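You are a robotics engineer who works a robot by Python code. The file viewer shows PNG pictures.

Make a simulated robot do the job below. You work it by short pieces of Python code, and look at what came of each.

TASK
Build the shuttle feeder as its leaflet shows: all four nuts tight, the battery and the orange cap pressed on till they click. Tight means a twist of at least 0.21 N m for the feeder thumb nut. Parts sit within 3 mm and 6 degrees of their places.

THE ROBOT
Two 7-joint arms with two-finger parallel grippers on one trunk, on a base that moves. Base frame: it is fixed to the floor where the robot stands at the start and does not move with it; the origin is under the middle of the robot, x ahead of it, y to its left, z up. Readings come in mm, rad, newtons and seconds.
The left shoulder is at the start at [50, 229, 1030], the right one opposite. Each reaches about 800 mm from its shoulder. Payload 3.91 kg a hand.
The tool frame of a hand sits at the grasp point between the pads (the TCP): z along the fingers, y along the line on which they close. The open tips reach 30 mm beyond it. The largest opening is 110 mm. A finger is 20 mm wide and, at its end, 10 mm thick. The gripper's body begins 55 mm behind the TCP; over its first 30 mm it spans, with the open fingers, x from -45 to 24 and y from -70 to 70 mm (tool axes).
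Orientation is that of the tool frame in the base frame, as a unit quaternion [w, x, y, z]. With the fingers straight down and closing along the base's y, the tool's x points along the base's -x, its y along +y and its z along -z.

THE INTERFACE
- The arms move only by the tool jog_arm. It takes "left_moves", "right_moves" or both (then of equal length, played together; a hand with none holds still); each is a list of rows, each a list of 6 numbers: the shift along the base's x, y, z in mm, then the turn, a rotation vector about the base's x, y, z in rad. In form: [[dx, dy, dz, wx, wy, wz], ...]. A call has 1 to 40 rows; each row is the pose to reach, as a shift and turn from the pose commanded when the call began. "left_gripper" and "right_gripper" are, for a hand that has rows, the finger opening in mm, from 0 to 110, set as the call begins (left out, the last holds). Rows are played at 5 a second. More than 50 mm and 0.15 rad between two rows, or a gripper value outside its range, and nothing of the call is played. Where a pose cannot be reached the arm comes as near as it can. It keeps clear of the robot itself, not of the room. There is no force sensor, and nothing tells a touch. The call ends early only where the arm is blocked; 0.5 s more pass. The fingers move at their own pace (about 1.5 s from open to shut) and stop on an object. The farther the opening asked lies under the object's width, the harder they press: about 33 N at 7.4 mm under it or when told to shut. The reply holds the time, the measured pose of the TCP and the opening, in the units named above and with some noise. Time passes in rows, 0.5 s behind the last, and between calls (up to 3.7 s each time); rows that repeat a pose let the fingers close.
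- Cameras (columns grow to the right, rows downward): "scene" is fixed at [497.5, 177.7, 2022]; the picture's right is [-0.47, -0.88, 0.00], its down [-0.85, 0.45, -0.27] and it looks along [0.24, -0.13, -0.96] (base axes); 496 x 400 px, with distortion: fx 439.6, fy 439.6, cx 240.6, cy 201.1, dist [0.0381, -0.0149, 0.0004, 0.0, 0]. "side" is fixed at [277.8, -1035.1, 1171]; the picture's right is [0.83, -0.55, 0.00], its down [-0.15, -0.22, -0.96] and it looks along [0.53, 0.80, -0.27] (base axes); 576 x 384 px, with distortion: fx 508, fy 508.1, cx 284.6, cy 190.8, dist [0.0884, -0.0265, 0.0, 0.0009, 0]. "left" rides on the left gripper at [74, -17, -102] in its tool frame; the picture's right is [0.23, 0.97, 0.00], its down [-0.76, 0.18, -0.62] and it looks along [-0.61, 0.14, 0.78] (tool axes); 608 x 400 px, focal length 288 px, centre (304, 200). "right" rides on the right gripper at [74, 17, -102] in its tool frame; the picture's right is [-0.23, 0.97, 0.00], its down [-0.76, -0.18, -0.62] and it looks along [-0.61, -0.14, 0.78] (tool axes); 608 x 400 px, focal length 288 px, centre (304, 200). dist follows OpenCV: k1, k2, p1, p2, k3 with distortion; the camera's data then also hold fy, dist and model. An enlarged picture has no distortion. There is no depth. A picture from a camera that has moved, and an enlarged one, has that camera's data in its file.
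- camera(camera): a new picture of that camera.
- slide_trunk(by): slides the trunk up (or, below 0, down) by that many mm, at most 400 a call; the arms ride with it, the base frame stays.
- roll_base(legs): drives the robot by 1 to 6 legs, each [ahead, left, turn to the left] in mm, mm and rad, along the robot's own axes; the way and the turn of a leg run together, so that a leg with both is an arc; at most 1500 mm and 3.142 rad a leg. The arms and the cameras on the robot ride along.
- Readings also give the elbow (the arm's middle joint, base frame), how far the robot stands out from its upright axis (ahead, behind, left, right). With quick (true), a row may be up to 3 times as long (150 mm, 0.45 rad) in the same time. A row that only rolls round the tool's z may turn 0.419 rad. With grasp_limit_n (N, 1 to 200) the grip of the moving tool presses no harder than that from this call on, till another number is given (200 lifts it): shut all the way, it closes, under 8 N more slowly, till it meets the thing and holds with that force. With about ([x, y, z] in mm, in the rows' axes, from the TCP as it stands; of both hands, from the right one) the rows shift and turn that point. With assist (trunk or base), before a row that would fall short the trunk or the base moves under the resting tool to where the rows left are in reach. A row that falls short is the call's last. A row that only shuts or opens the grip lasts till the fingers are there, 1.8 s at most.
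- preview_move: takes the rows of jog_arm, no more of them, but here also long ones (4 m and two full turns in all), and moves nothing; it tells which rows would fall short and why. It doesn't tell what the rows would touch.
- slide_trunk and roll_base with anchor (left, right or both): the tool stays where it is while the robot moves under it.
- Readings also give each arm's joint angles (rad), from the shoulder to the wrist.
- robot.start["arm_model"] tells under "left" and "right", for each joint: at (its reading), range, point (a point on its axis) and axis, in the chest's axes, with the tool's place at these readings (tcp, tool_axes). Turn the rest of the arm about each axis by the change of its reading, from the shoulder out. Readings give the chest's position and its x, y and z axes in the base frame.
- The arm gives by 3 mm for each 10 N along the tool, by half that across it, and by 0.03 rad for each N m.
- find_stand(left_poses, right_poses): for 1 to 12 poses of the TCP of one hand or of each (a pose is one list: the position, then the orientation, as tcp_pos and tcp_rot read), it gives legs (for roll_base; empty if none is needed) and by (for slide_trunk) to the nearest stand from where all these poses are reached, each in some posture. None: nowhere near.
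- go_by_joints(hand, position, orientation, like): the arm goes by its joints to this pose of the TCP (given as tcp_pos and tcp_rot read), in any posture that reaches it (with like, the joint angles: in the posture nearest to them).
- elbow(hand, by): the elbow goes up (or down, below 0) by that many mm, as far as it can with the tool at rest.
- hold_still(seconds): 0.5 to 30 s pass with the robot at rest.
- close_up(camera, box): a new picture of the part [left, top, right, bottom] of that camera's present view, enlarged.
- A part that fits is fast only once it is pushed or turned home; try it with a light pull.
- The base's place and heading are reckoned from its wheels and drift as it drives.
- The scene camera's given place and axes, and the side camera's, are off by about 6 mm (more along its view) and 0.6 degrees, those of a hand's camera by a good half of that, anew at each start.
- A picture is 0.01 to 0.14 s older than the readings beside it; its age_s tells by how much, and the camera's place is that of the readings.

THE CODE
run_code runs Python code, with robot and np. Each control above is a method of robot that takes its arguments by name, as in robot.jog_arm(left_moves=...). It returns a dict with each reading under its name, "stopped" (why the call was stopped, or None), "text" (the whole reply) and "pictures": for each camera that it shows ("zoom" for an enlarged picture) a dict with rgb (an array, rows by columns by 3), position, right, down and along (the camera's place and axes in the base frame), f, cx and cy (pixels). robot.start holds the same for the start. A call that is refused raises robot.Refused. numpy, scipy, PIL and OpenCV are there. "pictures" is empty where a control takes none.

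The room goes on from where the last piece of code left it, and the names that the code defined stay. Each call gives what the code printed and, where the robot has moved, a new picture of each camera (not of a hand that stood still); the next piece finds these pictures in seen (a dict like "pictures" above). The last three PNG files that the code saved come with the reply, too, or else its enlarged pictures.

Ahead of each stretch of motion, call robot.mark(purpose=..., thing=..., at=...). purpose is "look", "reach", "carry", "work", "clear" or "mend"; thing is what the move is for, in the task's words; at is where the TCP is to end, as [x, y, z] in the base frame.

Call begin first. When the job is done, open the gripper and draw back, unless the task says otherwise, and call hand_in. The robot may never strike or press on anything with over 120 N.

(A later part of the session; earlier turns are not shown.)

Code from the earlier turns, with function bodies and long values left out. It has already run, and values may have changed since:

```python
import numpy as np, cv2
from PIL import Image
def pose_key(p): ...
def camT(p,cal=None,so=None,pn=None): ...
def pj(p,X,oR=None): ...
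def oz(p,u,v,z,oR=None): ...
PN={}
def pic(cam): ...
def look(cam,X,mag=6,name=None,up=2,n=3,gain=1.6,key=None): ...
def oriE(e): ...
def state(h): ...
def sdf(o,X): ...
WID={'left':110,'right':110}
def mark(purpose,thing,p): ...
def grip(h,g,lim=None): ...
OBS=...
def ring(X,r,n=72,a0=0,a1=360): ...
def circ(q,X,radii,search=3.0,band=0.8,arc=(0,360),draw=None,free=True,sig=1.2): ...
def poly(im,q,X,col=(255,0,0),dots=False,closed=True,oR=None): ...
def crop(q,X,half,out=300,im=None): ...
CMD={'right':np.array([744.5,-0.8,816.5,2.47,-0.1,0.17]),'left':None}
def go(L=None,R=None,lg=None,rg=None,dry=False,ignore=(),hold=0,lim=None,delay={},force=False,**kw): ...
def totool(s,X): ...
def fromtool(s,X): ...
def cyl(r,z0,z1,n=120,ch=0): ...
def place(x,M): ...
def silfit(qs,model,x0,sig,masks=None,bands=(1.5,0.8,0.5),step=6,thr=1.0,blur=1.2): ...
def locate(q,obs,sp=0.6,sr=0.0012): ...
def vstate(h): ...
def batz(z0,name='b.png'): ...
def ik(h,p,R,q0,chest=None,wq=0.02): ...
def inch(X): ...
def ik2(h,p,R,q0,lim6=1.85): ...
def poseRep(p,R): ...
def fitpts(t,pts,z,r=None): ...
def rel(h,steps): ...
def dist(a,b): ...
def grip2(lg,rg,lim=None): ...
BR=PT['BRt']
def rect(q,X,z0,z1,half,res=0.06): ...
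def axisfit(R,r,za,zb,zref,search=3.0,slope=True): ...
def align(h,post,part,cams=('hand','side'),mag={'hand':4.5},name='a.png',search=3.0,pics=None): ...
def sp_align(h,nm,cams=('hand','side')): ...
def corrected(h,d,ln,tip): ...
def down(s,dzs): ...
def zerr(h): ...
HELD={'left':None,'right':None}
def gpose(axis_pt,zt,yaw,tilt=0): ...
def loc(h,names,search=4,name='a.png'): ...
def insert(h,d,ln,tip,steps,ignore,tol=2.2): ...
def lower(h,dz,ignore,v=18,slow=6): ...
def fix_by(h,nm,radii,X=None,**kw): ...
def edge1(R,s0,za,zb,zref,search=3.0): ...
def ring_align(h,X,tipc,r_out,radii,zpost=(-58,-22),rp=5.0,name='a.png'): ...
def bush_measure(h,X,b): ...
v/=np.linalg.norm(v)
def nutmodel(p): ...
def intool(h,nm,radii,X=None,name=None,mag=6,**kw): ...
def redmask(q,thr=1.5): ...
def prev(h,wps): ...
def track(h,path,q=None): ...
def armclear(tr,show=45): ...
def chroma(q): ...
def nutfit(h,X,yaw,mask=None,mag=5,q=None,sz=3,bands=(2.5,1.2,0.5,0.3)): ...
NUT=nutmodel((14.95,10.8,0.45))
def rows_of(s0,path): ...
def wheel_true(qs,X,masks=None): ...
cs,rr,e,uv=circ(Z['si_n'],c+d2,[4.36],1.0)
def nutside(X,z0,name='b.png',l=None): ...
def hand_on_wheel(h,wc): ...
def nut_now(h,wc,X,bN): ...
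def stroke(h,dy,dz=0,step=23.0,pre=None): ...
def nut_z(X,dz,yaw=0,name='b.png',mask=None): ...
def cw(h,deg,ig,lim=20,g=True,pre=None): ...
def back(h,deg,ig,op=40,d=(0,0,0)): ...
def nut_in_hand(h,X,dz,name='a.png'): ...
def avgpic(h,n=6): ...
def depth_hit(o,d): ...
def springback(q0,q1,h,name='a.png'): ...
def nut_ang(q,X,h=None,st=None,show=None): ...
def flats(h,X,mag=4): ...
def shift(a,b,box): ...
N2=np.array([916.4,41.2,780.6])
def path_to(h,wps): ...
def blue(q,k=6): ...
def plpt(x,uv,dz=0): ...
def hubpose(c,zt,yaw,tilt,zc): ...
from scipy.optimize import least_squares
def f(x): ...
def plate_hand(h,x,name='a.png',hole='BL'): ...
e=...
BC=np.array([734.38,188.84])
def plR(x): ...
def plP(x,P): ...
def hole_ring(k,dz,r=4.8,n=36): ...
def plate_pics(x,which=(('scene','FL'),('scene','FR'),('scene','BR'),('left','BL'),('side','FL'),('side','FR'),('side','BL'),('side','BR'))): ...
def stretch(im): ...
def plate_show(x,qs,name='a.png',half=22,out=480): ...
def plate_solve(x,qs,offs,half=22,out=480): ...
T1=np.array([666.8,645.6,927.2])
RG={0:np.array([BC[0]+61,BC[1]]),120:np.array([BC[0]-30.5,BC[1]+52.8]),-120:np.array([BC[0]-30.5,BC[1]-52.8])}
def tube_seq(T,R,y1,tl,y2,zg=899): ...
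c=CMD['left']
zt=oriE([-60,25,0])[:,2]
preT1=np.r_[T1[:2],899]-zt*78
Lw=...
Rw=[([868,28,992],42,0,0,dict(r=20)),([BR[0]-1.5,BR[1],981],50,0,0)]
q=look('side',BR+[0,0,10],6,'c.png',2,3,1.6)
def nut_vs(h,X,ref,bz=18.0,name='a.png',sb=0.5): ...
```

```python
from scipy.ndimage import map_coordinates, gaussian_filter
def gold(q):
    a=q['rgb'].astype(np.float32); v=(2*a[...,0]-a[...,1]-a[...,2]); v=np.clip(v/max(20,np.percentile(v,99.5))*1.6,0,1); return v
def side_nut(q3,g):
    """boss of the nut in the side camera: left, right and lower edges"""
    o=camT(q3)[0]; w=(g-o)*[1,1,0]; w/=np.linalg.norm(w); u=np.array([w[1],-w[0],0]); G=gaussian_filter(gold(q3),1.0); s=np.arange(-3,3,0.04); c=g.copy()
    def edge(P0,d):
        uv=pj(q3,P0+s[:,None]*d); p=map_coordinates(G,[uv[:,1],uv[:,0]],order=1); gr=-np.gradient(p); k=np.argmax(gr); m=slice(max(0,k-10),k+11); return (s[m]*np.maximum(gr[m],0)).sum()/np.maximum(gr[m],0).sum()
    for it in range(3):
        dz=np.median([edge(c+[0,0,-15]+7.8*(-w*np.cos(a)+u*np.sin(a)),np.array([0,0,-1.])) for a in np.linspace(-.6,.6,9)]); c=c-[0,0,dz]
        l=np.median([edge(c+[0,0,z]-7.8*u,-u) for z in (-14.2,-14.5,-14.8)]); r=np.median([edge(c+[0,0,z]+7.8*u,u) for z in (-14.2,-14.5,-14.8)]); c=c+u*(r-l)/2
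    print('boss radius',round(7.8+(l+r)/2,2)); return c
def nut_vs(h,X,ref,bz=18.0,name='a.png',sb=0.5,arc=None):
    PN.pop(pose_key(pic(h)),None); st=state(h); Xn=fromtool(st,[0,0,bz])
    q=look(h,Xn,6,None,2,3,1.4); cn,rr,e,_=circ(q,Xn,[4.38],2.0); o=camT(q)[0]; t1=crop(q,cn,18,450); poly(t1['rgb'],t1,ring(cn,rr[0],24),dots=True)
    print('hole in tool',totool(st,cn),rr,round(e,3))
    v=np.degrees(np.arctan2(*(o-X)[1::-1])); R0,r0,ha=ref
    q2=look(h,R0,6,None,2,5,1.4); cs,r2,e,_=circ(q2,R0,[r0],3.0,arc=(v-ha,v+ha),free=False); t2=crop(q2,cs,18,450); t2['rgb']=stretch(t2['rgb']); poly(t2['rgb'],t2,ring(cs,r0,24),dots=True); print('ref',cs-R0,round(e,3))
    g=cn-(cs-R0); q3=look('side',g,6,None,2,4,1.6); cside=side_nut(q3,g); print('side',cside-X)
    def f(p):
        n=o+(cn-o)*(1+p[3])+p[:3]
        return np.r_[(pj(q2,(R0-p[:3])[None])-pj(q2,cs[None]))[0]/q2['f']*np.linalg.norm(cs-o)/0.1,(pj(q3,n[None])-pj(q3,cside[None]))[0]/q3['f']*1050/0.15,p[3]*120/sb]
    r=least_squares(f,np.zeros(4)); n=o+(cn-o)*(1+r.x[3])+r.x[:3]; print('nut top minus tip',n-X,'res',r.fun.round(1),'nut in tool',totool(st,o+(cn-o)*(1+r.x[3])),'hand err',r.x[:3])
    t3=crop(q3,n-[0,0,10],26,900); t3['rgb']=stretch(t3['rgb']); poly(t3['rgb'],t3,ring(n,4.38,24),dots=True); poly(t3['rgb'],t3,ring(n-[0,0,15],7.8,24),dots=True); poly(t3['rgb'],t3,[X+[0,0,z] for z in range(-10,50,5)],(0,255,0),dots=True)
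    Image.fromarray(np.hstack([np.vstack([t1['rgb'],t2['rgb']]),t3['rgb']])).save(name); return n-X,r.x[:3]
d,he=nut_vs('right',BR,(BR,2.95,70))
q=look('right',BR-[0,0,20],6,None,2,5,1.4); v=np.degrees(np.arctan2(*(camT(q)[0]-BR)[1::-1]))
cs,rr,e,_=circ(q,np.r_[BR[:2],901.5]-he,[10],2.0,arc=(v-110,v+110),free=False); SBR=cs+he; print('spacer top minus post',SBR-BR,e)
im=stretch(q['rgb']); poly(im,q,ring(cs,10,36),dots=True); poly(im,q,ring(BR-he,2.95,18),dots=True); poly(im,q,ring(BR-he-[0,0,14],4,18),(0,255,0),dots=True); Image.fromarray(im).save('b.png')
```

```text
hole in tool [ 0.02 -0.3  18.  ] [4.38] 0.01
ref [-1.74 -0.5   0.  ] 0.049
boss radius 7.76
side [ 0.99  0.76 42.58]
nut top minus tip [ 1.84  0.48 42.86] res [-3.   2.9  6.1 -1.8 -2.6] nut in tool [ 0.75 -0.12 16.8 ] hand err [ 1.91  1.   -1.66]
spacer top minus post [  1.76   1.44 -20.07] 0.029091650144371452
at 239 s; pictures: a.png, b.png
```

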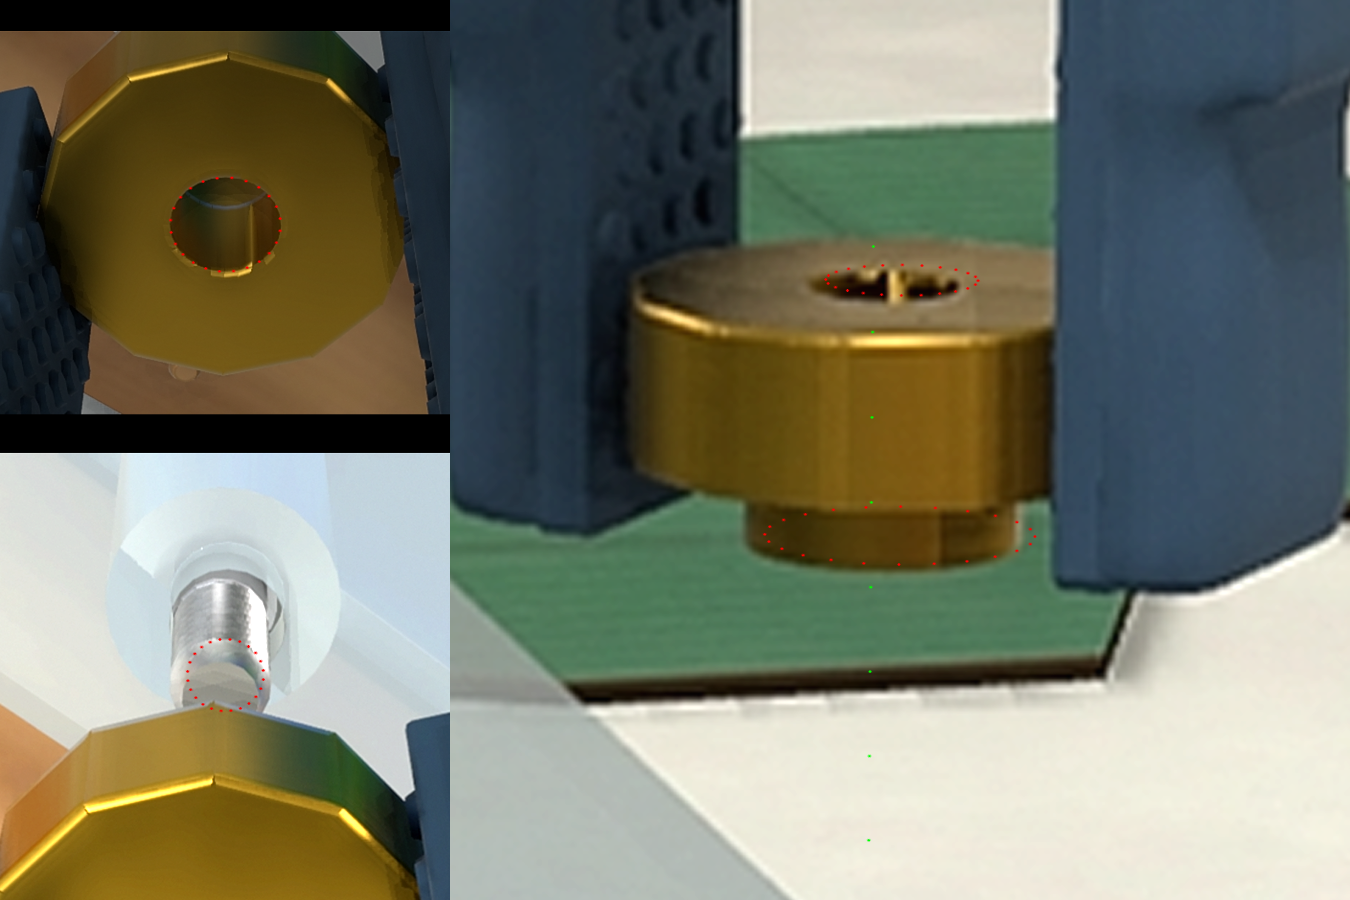

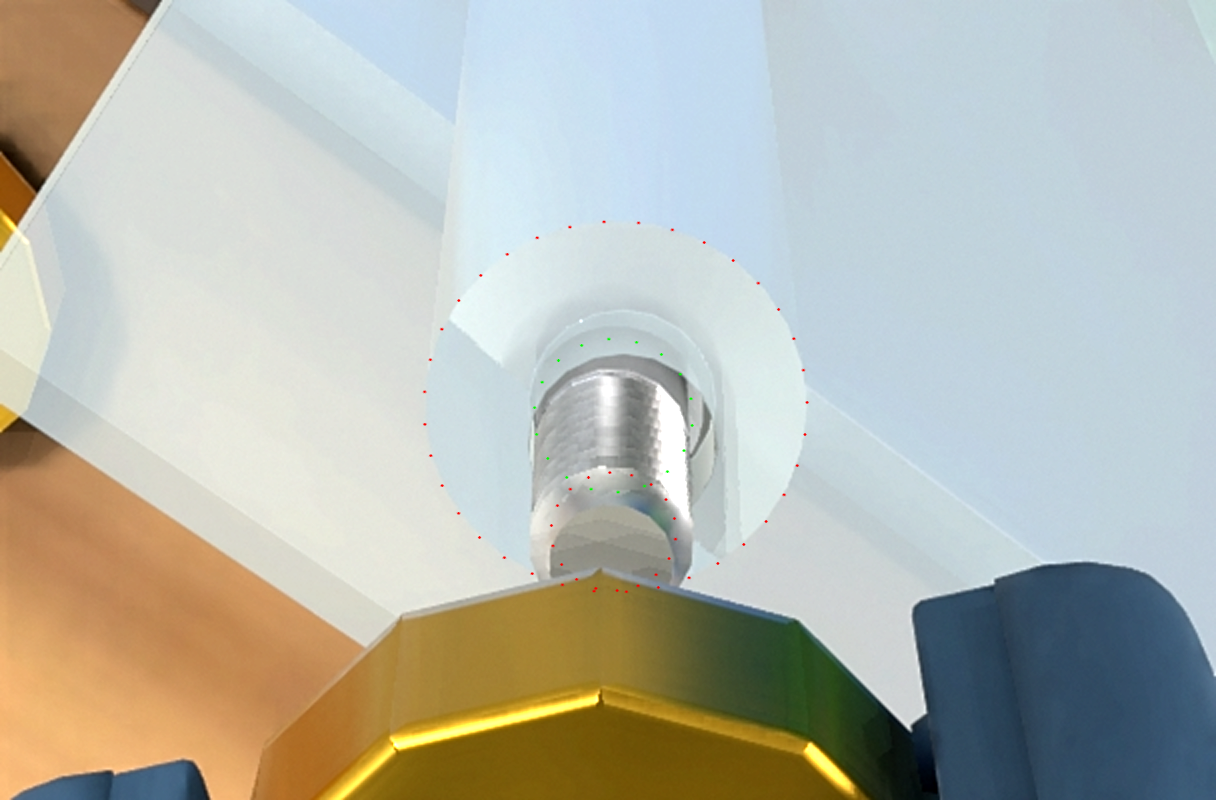

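```python
g0=oz(q,611,564,BR[2]); print(g0-BR)
cs,rr,e,_=circ(q,g0,[2.95],0.5,band=0.4,arc=(v-85,v+85),free=False); print(cs-BR,e)
csp,rr,e,_=circ(q,np.r_[BR[:2],901.5]-he,[10],2.0,arc=(v-110,v+110),free=False)
def nut_vs(h,X,ref,bz=18.0,name='a.png',sb=0.5,guess=None):
    PN.pop(pose_key(pic(h)),None); st=state(h); Xn=fromtool(st,[0,0,bz])
    q=look(h,Xn,6,None,2,3,1.4); cn,rr,e,_=circ(q,Xn,[4.38],2.0); o=camT(q)[0]; t1=crop(q,cn,18,450); poly(t1['rgb'],t1,ring(cn,rr[0],24),dots=True)
    print('hole in tool',totool(st,cn),rr,round(e,3))
    v=np.degrees(np.arctan2(*(o-X)[1::-1])); R0,r0,ha=ref
    q2=look(h,R0,6,None,2,5,1.4)
    cs,r2,e,_=circ(q2,R0,[r0],3.0,arc=(v-ha,v+ha),free=False) if guess is None else circ(q2,guess,[r0],0.5,band=0.4,arc=(v-ha,v+ha),free=False)
    t2=crop(q2,cs,18,450); t2['rgb']=stretch(t2['rgb']); poly(t2['rgb'],t2,ring(cs,r0,24),dots=True); print('ref',cs-R0,round(e,3))
    g=cn-(cs-R0); q3=look('side',g,6,None,2,4,1.6); cside=side_nut(q3,g); print('side',cside-X)
    def f(p):
        n=o+(cn-o)*(1+p[3])+p[:3]
        return np.r_[(pj(q2,(R0-p[:3])[None])-pj(q2,cs[None]))[0]/q2['f']*np.linalg.norm(cs-o)/0.1,(pj(q3,n[None])-pj(q3,cside[None]))[0]/q3['f']*1050/0.15,p[3]*120/sb]
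    r=least_squares(f,np.zeros(4)); n=o+(cn-o)*(1+r.x[3])+r.x[:3]; print('nut top minus tip',n-X,'res',r.fun.round(1),'nut in tool',totool(st,o+(cn-o)*(1+r.x[3])),'hand err',r.x[:3])
    t3=crop(q3,n-[0,0,10],26,900); t3['rgb']=stretch(t3['rgb']); poly(t3['rgb'],t3,ring(n,4.38,24),dots=True); poly(t3['rgb'],t3,ring(n-[0,0,15],7.8,24),dots=True); poly(t3['rgb'],t3,[X+[0,0,z] for z in range(-10,50,5)],(0,255,0),dots=True)
    Image.fromarray(np.hstack([np.vstack([t1['rgb'],t2['rgb']]),t3['rgb']])).save(name); return n-X,r.x[:3]
d,he=nut_vs('right',BR,(BR,2.95,85),guess=cs)
o=camT(q)[0]; k=(901.5-(o[2]+he[2]))/(csp-o)[2]; SBR=o+he+(csp-o)*k; print('spacer top minus post',SBR-BR)
```

```text
[0.05 0.34 0.  ]
[-0.01  0.29  0.  ] 0.009369756215950738
hole in tool [ 0.02 -0.3  18.  ] [4.38] 0.01
ref [-0.03  0.28  0.  ] 0.01
boss radius 7.78
side [ 0.66 -0.38 42.82]
nut top minus tip [ 0.73 -0.21 42.79] res [-0.1  0.1  0.2 -0.1 -0.1] nut in tool [ 0.05 -0.29 17.96] hand err [ 0.22 -0.12 -0.57]
spacer top minus post [  0.42   0.59 -20.07]
at 239 s; pictures: a.png
```

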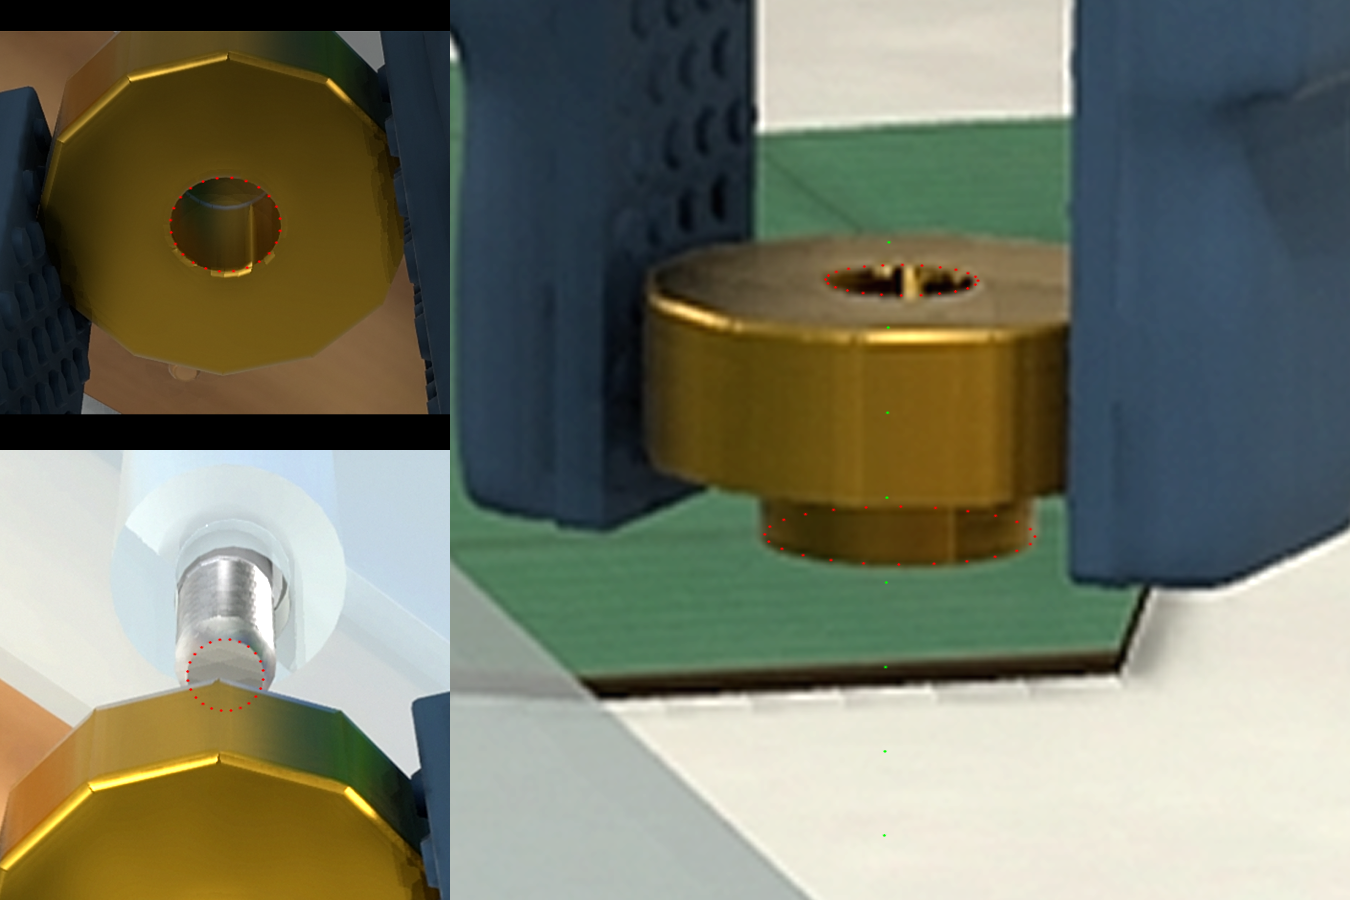

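```python
IGB=['BR','BRs','plate']
mark('carry','thumb nut onto the back right post',[BR[0],BR[1],944])
s=(-0.75,0.2)
go(R=rel('right',[(s[0]*.7,s[1]*.7,-5),(*s,-14),(*s,-22),(*s,-25.5)]),ignore=IGB)
d,he=nut_vs('right',BR,(SBR,10,85))
```

```text
right 4 rows; near: {}
right at [847.48  68.6  956.4   49.85  -0.1   -0.01] err [ 2.49 -0.31  0.9  -0.15 -0.1  -0.01] tcp err [ 1.97 -0.44  0.45] w 27.7 q [ 1.92  0.55 -1.67  1.62 -1.28  1.64 -2.94] elbow [ 691. -183. 1120.]
t 240.6 stopped None chest [ 382.45  190.96 1028.1 ]
hole in tool [ 0.02 -0.3  18.  ] [4.38] 0.011
ref [-0.25  0.34  0.  ] 0.014
boss radius 7.87
side [ 0.46 -0.62 17.13]
nut top minus tip [ 0.5  -0.79 17.19] res [-0.3  0.3  0.6 -0.2 -0.2] nut in tool [ 0.08 -0.29 17.91] hand err [ 0.11 -0.41  0.27]
at 241 s; pictures: scene, right, side, a.png
```

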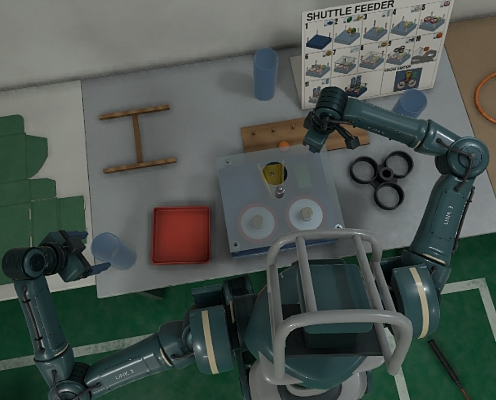

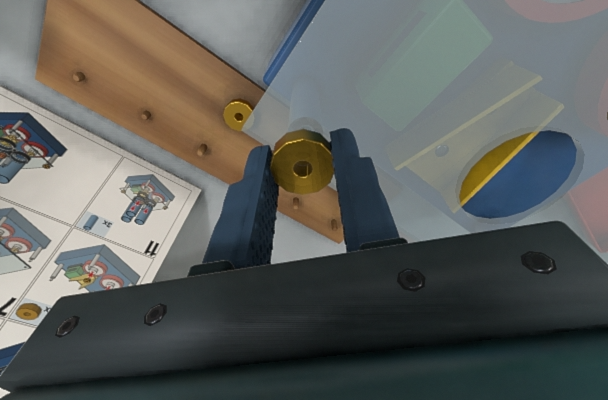

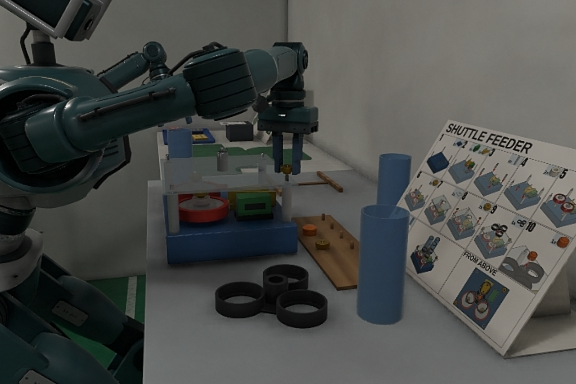

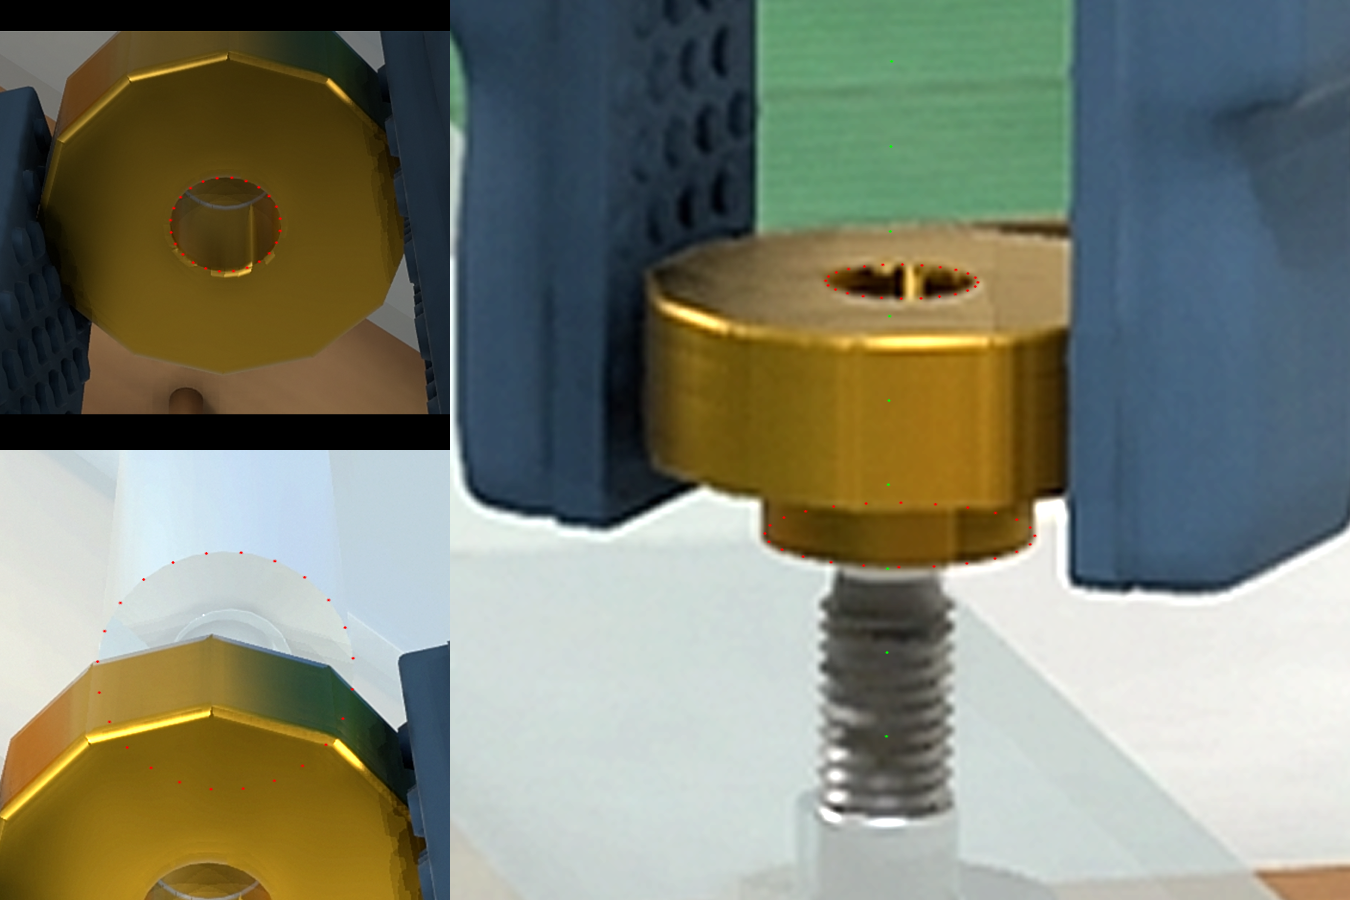

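```python
def side_z(X,dz):
    g=X+[0,0,dz]; q3=look('side',g,6,None,2,3,1.6); c=side_nut(q3,g); print('nut top minus tip (side)',c-X); return c[2]-X[2]
e0=zerr('right'); s=(-0.55,0.8)
go(R=rel('right',[(*s,-0.3),(*s,-1.5),(*s,-3.8),(*s,-5.8)]),ignore=IGB); print('held up',zerr('right')-e0)
z=side_z(BR,12.3)
if z<12.3:
    go(R=rel('right',[(0,0,-2.5),(0,0,-5),(0,0,-(z-6.2+1.8))]),ignore=IGB); print('held up',zerr('right')-e0)
    z=side_z(BR,6.2)
nutside(BR,0);
```

```text
right 4 rows; near: {}
right at [846.09  68.55 949.99  49.81  -0.19   0.01] err [ 1.65 -1.16  0.29 -0.19 -0.19  0.01] tcp err [2.76 0.21 1.45] w 27.7 q [ 1.9   0.56 -1.67  1.63 -1.28  1.63 -2.94] elbow [ 693. -182. 1116.]
t 241.7 stopped None chest [ 382.42  191.05 1028.1 ]
held up 0.1923679167230148
boss radius 7.89
nut top minus tip (side) [-0.13  0.03 10.95]
right 3 rows; near: {}
right at [847.48  69.59 944.9   49.64  -0.04  -0.04] err [ 3.04 -0.11  1.75 -0.36 -0.04 -0.04] tcp err [ 2.54 -0.7   2.8 ] w 27.3 q [ 1.9   0.56 -1.68  1.64 -1.29  1.62 -2.93] elbow [ 693. -184. 1115.]
t 242.6 stopped None chest [ 382.16  191.18 1028.2 ]
held up 1.601811269670975
boss radius 7.86
nut top minus tip (side) [-0.01  0.    5.9 ]
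at 243 s; pictures: scene, right, side, b.png
```

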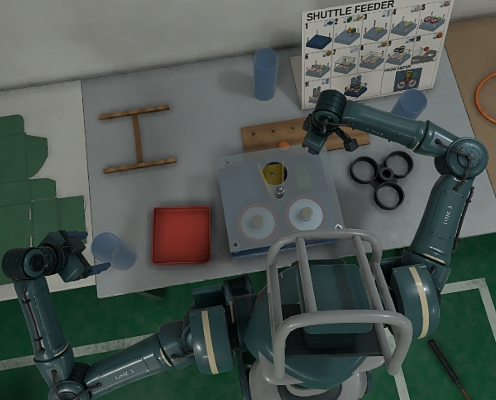

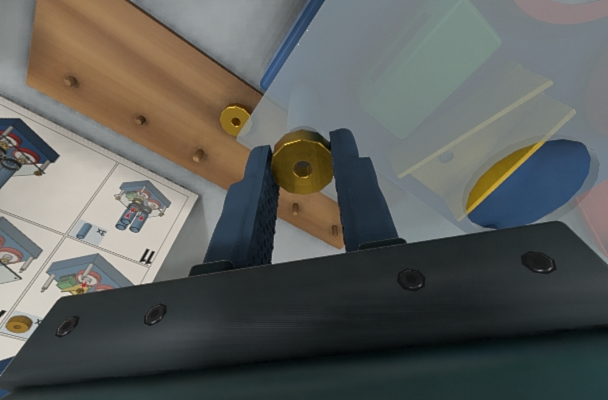

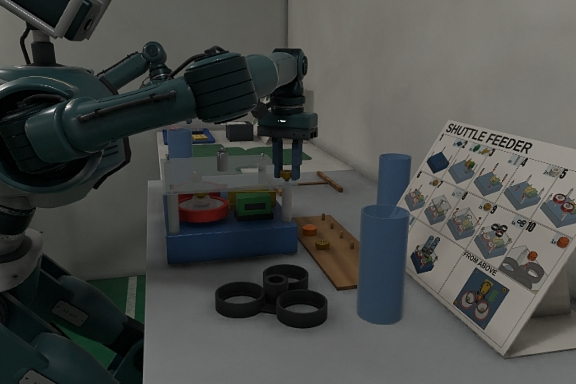

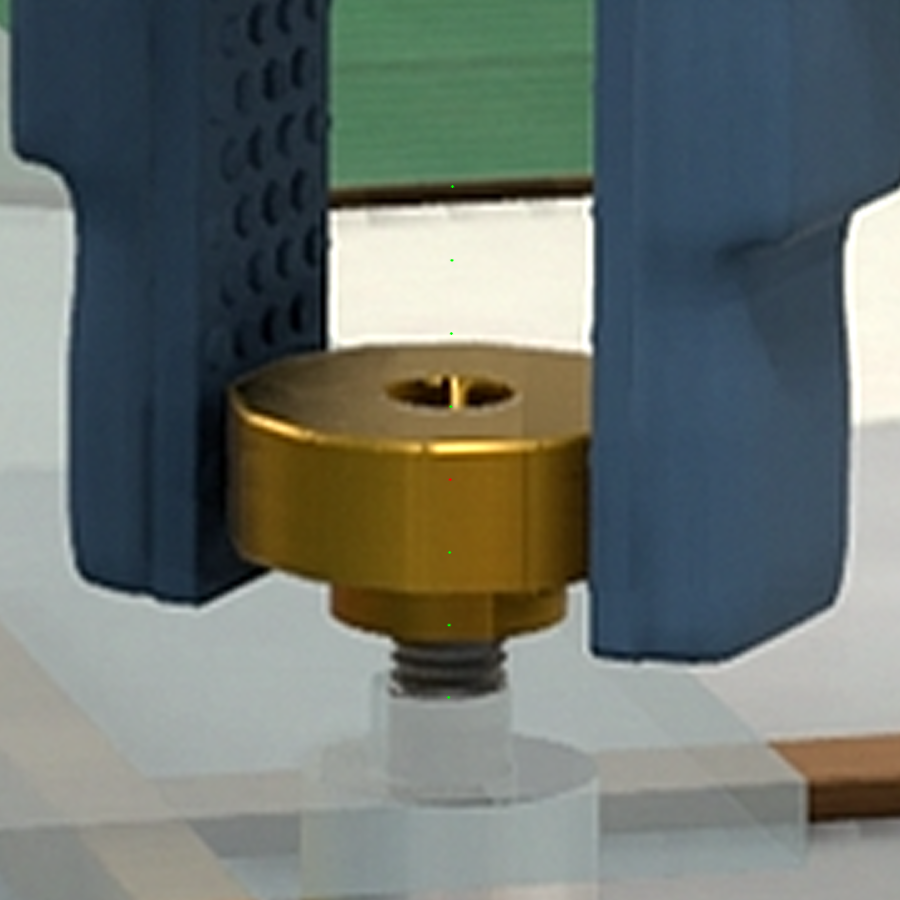

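```python
mark('work','thumb nut on the back right post',[BR[0],BR[1],940])
P=stroke('right',-300,-0.2,step=23.7)
go(R=P,ignore=IGB); print('held up',zerr('right')-e0)
back_ok=WID['right']<27.5
z=side_z(BR,4.9); nutside(BR,0);
```

```text
right 13 rows; near: {}
right at [ 846.8    69.51  944.2  -250.      0.01    0.12] err [ 2.36 -0.2   1.25 -0.    0.01  0.12] tcp err [ 1.81 -0.11  1.3 ] w 27.2 q [ 2.27  0.43 -2.21  1.64 -0.94  1.29  2.13] elbow [ 661. -150. 1208.]
t 245.7 stopped None chest [ 382.07  191.14 1028.7 ]
held up 0.6043467729300573
boss radius 7.27
nut top minus tip (side) [ 0.51 -0.13  4.88]
at 246 s; pictures: scene, right, side, b.png
```

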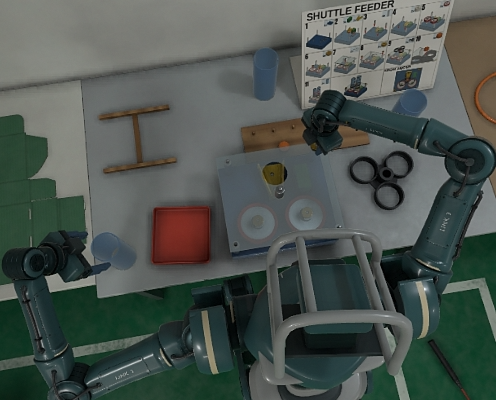

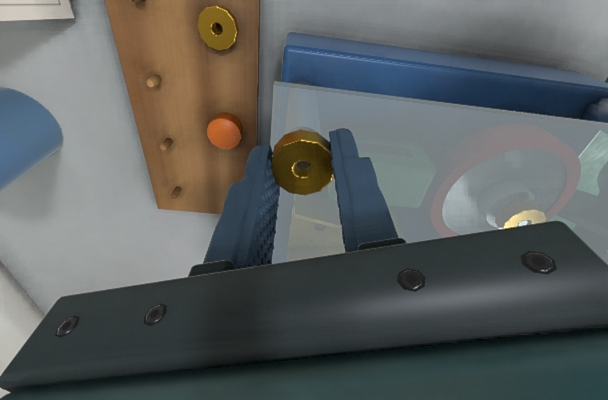

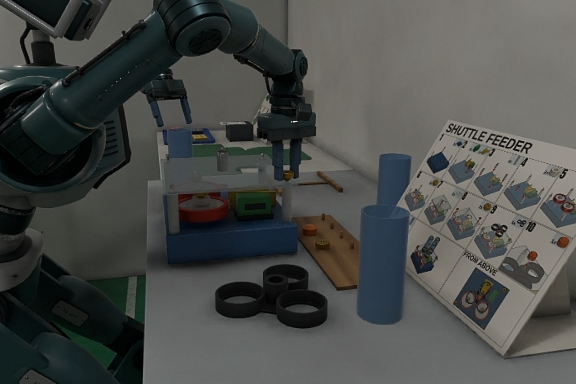

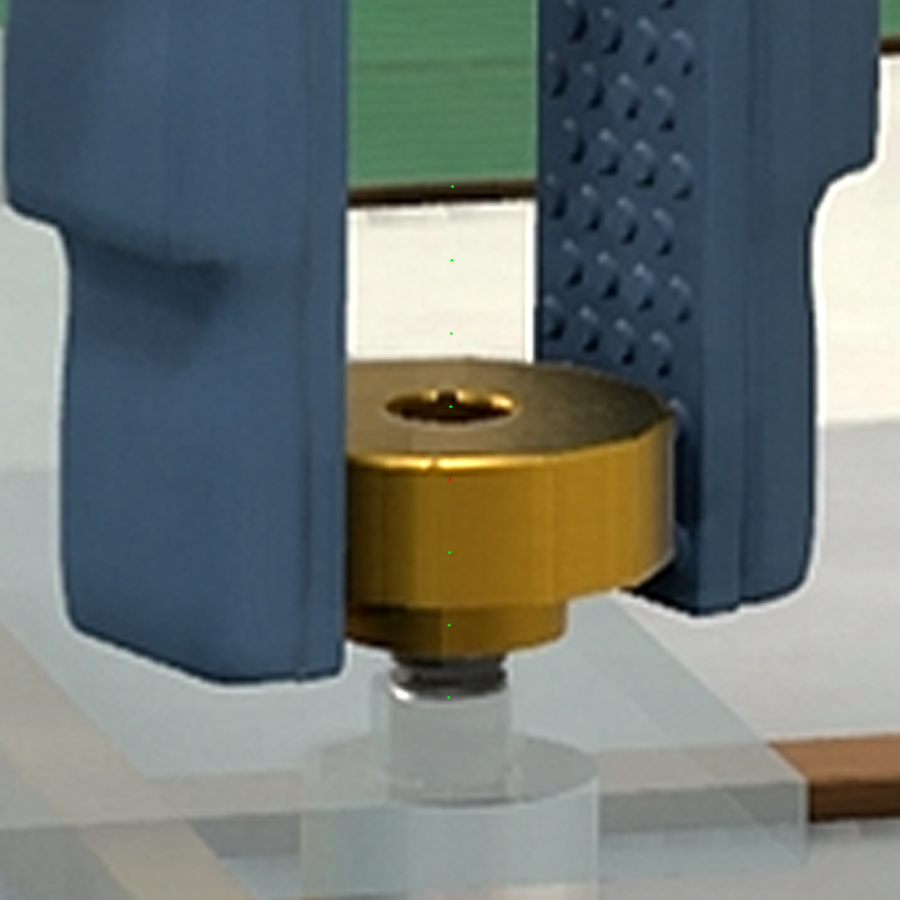

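```python
mark('work','thumb nut on the back right post',[BR[0],BR[1],940])
back('right',295,IGB,d=(0,0,0.9))
for i in range(3):
    cw('right',300,IGB,lim=200); back('right',300,IGB)
z=side_z(BR,1.8)
xx,b,d,ph=flats('right',BR+[0,0,z])
nutside(BR,0);
```

```text
right 14 rows; near: {}
right at [846.32  69.1  944.59  45.11   0.06   0.09] err [ 1.88 -0.6   0.74  0.11  0.06  0.09] tcp err [ 2.06  0.09 -0.1 ] w 39.9 q [ 1.86  0.56 -1.64  1.64 -1.32  1.64 -2.85] elbow [ 695. -186. 1107.]
t 249.3 stopped None chest [ 382.32  191.02 1028.4 ]
right 14 rows; near: {}
right at [ 846.32   69.83  942.92 -255.04    0.12    0.19] err [ 1.89  0.12  0.12 -0.04  0.12  0.19] tcp err [ 0.24 -0.75  0.94] w 29.0 q [ 2.27  0.43 -2.21  1.64 -0.94  1.29  2.22] elbow [ 662. -150. 1208.]
t 253.0 stopped None chest [ 382.07  190.83 1028.2 ]
right 14 rows; near: {}
right at [846.28  69.18 942.58  45.25   0.13   0.07] err [ 1.84 -0.52 -0.22  0.25  0.13  0.07] tcp err [ 0.39 -0.9   0.44] w 39.7 q [ 1.85  0.56 -1.63  1.65 -1.33  1.64 -2.84] elbow [ 698. -185. 1107.]
t 256.4 stopped None chest [ 381.78  192.   1031.6 ]
right 14 rows; near: {}
right at [ 847.21   67.57  942.54 -255.16   -0.1     0.2 ] err [ 2.77 -2.14  0.78 -0.16 -0.1   0.2 ] tcp err [ 1.63 -1.75  0.19] w 27.2 q [ 2.26  0.43 -2.2   1.64 -0.95  1.29  2.23] elbow [ 663. -152. 1203.]
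t 259.9 stopped None chest [ 381.35  190.16 1029.6 ]
right 14 rows; near: {}
right at [847.95  69.67 943.45  45.05   0.07   0.22] err [ 3.51 -0.03  1.69  0.05  0.07  0.22] tcp err [ 2.26 -0.17  0.79] w 39.8 q [ 1.84  0.56 -1.62  1.65 -1.33  1.65 -2.84] elbow [ 695. -185. 1103.]
t 263.4 stopped None chest [ 381.6   190.67 1030.5 ]
right 14 rows; near: {}
right at [ 846.86   68.93  941.7  -255.06   -0.06    0.18] err [ 2.42 -0.77  0.98 -0.06 -0.06  0.18] tcp err [2.98 0.82 0.33] w 28.9 q [ 2.25  0.44 -2.19  1.65 -0.96  1.3   2.24] elbow [ 666. -154. 1203.]
t 266.8 stopped None chest [ 381.41  190.6  1030.8 ]
right 14 rows; near: {}
right at [847.22  68.46 940.72  45.16  -0.1   -0.06] err [ 2.78 -1.25  0.    0.16 -0.1  -0.06] tcp err [1.81 0.21 0.73] w 39.7 q [ 1.85  0.56 -1.63  1.64 -1.32  1.65 -2.85] elbow [ 698. -184. 1104.]
t 270.3 stopped None chest [ 382.6   192.06 1027.7 ]
boss radius 7.86
nut top minus tip (side) [-0.04  0.01  1.79]
right nut [847.26  68.21 923.36  60.14] [(118, 0.123)] tool [ 0.12 -0.19 17.36] flats off by -0.0
corners at (res,deg) [[0.04, 21.5], [0.12, 20.75]]
turn the hand by -8.7 to meet the flats
at 270 s; pictures: scene, right, side, b.png
```

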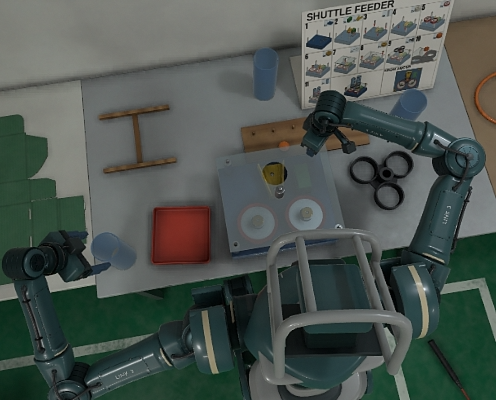

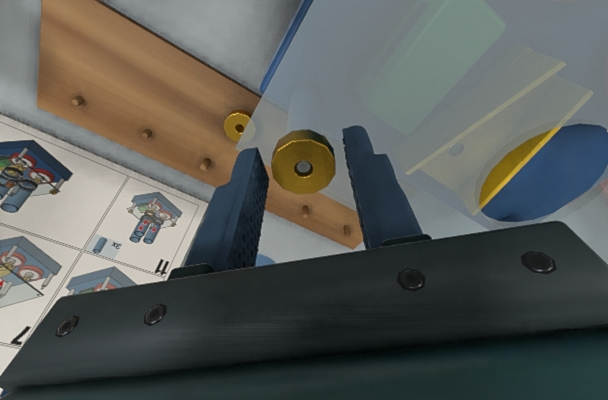

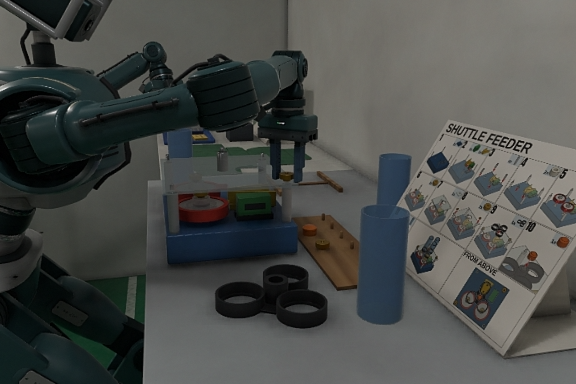

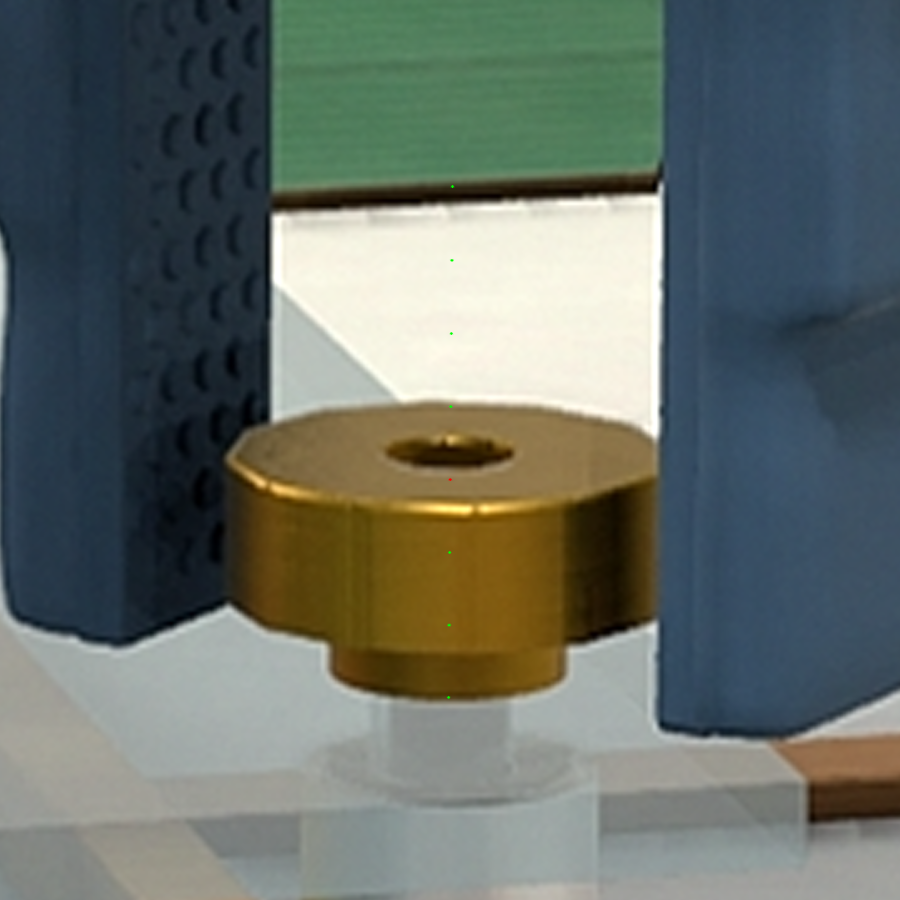

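```python
mark('work','thumb nut on the back right post',[BR[0],BR[1],940])
P=stroke('right',-305,-0.6,step=23.7); P=np.vstack([CMD['right'],CMD['right'],P])
go(R=P,rg=0,lim=200,ignore=IGB)
qL=avgpic('right')
xx,b,d,ph=flats('right',BR+[0,0,0.9])
z=side_z(BR,0.9); nutside(BR,0);
```

```text
right 15 rows; near: {}
right at [ 847.16   69.52  939.47 -259.57    0.07    0.12] err [ 2.73 -0.18 -0.65  0.43  0.07  0.12] tcp err [ 1.47 -0.96  0.13] w 27.0 q [ 2.24  0.44 -2.18  1.65 -0.97  1.3   2.32] elbow [ 664. -154. 1202.]
t 274.4 stopped None chest [ 382.74  190.42 1029.9 ]
right nut [ 847.27   71.08  920.39 -246.53] [(115, 0.121)] tool [-1.49 -0.43 19.08] flats off by -2.0
corners at (res,deg) [[0.02, 3.5], [0.03, 3.25]]
turn the hand by 8.1 to meet the flats
boss radius 7.83
nut top minus tip (side) [-0.04  0.01  0.92]
at 274 s; pictures: scene, right, side, b.png
```

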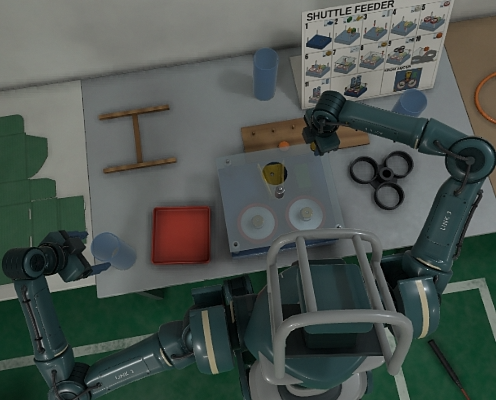

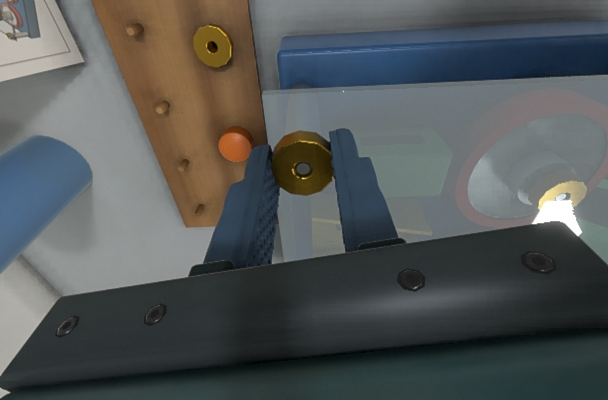

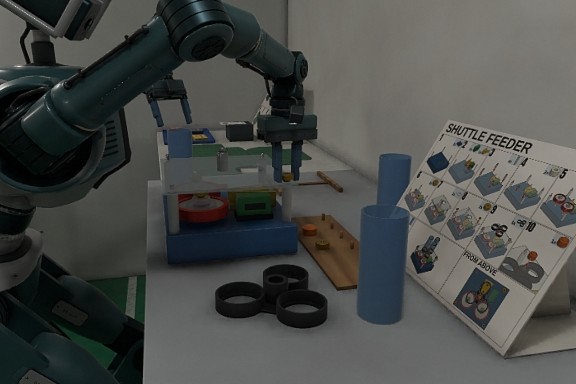

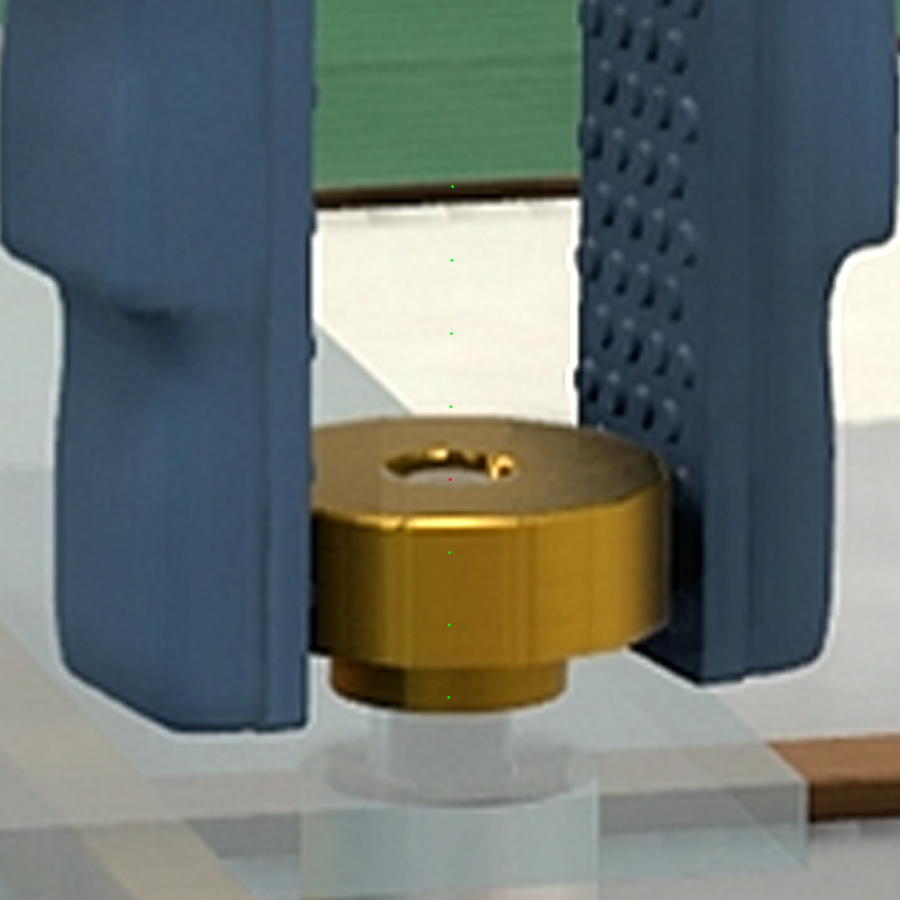

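```python
mark('clear','thumb nut on the back right post',CMD['right'][:3])
grip('right',40); HELD['right']=None; OBS['BRn']=('c',BR[0],BR[1],15,922.5)
qU=avgpic('right'); springback(qL,qU,'right')
q=look('right',N2,5,None,2,3,1.2); st=state('right'); cc,rr,e,_=circ(q,N2,[4.4],3.0); print('N2',cc,rr,e); print(nut_ang(q,cc))
c=CMD['right']
for yN in (-165,-195,-135,-225):
    Rw=[(c[:3]+[0,0,30],c[3]+3,0,0,dict(r=12)),([N2[0]+6,N2[1]-2,972],yN-15,0,0,dict(r=25)),([N2[0]+2,N2[1],900],yN,0,0,dict(r=20)),([N2[0]-1.5,N2[1],826],yN,0,0),([N2[0]-1.5,N2[1],798],yN,0,0)]
    print(yN); go(R=Rw,dry=True,ignore=['N2','board','table'])
```

```text
width 40.1 t 274.9 None
hand moved by [0.26 1.82 0.33] turned by deg [-0.06  0.04 -0.72] => twist 0.42 N m rms 1.82
N2 [917.6   43.28 780.6 ] [4.35] 0.01364444772499418
corners at (res,deg) [[0.13, 29.0], [0.05, 0.25]]
0.25
-165
right 17 rows; near: {'finger/BR': (13.5, 0.0), 'finger/BRs': (11.4, 0.0), 'finger/plate': (2.6, 0.0), 'finger/BRn': (2.5, 0.0), 'body/plate': (0.9, 17.0), 'body/BRn': (12.0, 17.0), 'wrist/BRs': (12.8, 17.0), 'wrist/plate': (0.5, 17.0), 'wrist/BRn': (6.0, 17.0)}
-195
right 13 rows; near: {'finger/BR': (13.5, 0.0), 'finger/BRs': (11.4, 0.0), 'finger/plate': (2.6, 0.0), 'finger/BRn': (2.5, 0.0), 'body/plate': (2.6, 13.0), 'body/BRn': (11.6, 13.0), 'wrist/BRs': (13.1, 13.0), 'wrist/plate': (0.5, 13.0), 'wrist/BRn': (6.4, 13.0)}
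-135
right 21 rows; near: {'finger/BR': (13.5, 0.0), 'finger/BRs': (11.4, 0.0), 'finger/plate': (2.6, 0.0), 'finger/BRn': (2.5, 0.0), 'body/BR': (6.3, 21.0), 'body/BRs': (0.3, 21.0), 'body/plate': (-7.5, 21.0), 'body/BRn': (-4.7, 21.0), 'wrist/BRs': (13.4, 21.0), 'wrist/plate': (0.5, 21.0), 'wrist/BRn': (6.7, 21.0)}
-225
right 9 rows; near: {'finger/BR': (13.5, 0.0), 'finger/BRs': (11.4, 0.0), 'finger/plate': (2.6, 0.0), 'finger/BRn': (2.5, 0.0), 'body/BRs': (12.9, 9.0), 'body/plate': (3.8, 9.0), 'body/BRn': (7.9, 9.0), 'wrist/BRs': (13.1, 9.0), 'wrist/plate': (0.5, 9.0), 'wrist/BRn': (6.3, 9.0)}
at 275 s; pictures: scene, right, side, 2533_zoom.png, 2534_zoom.png, 2535_zoom.png
```

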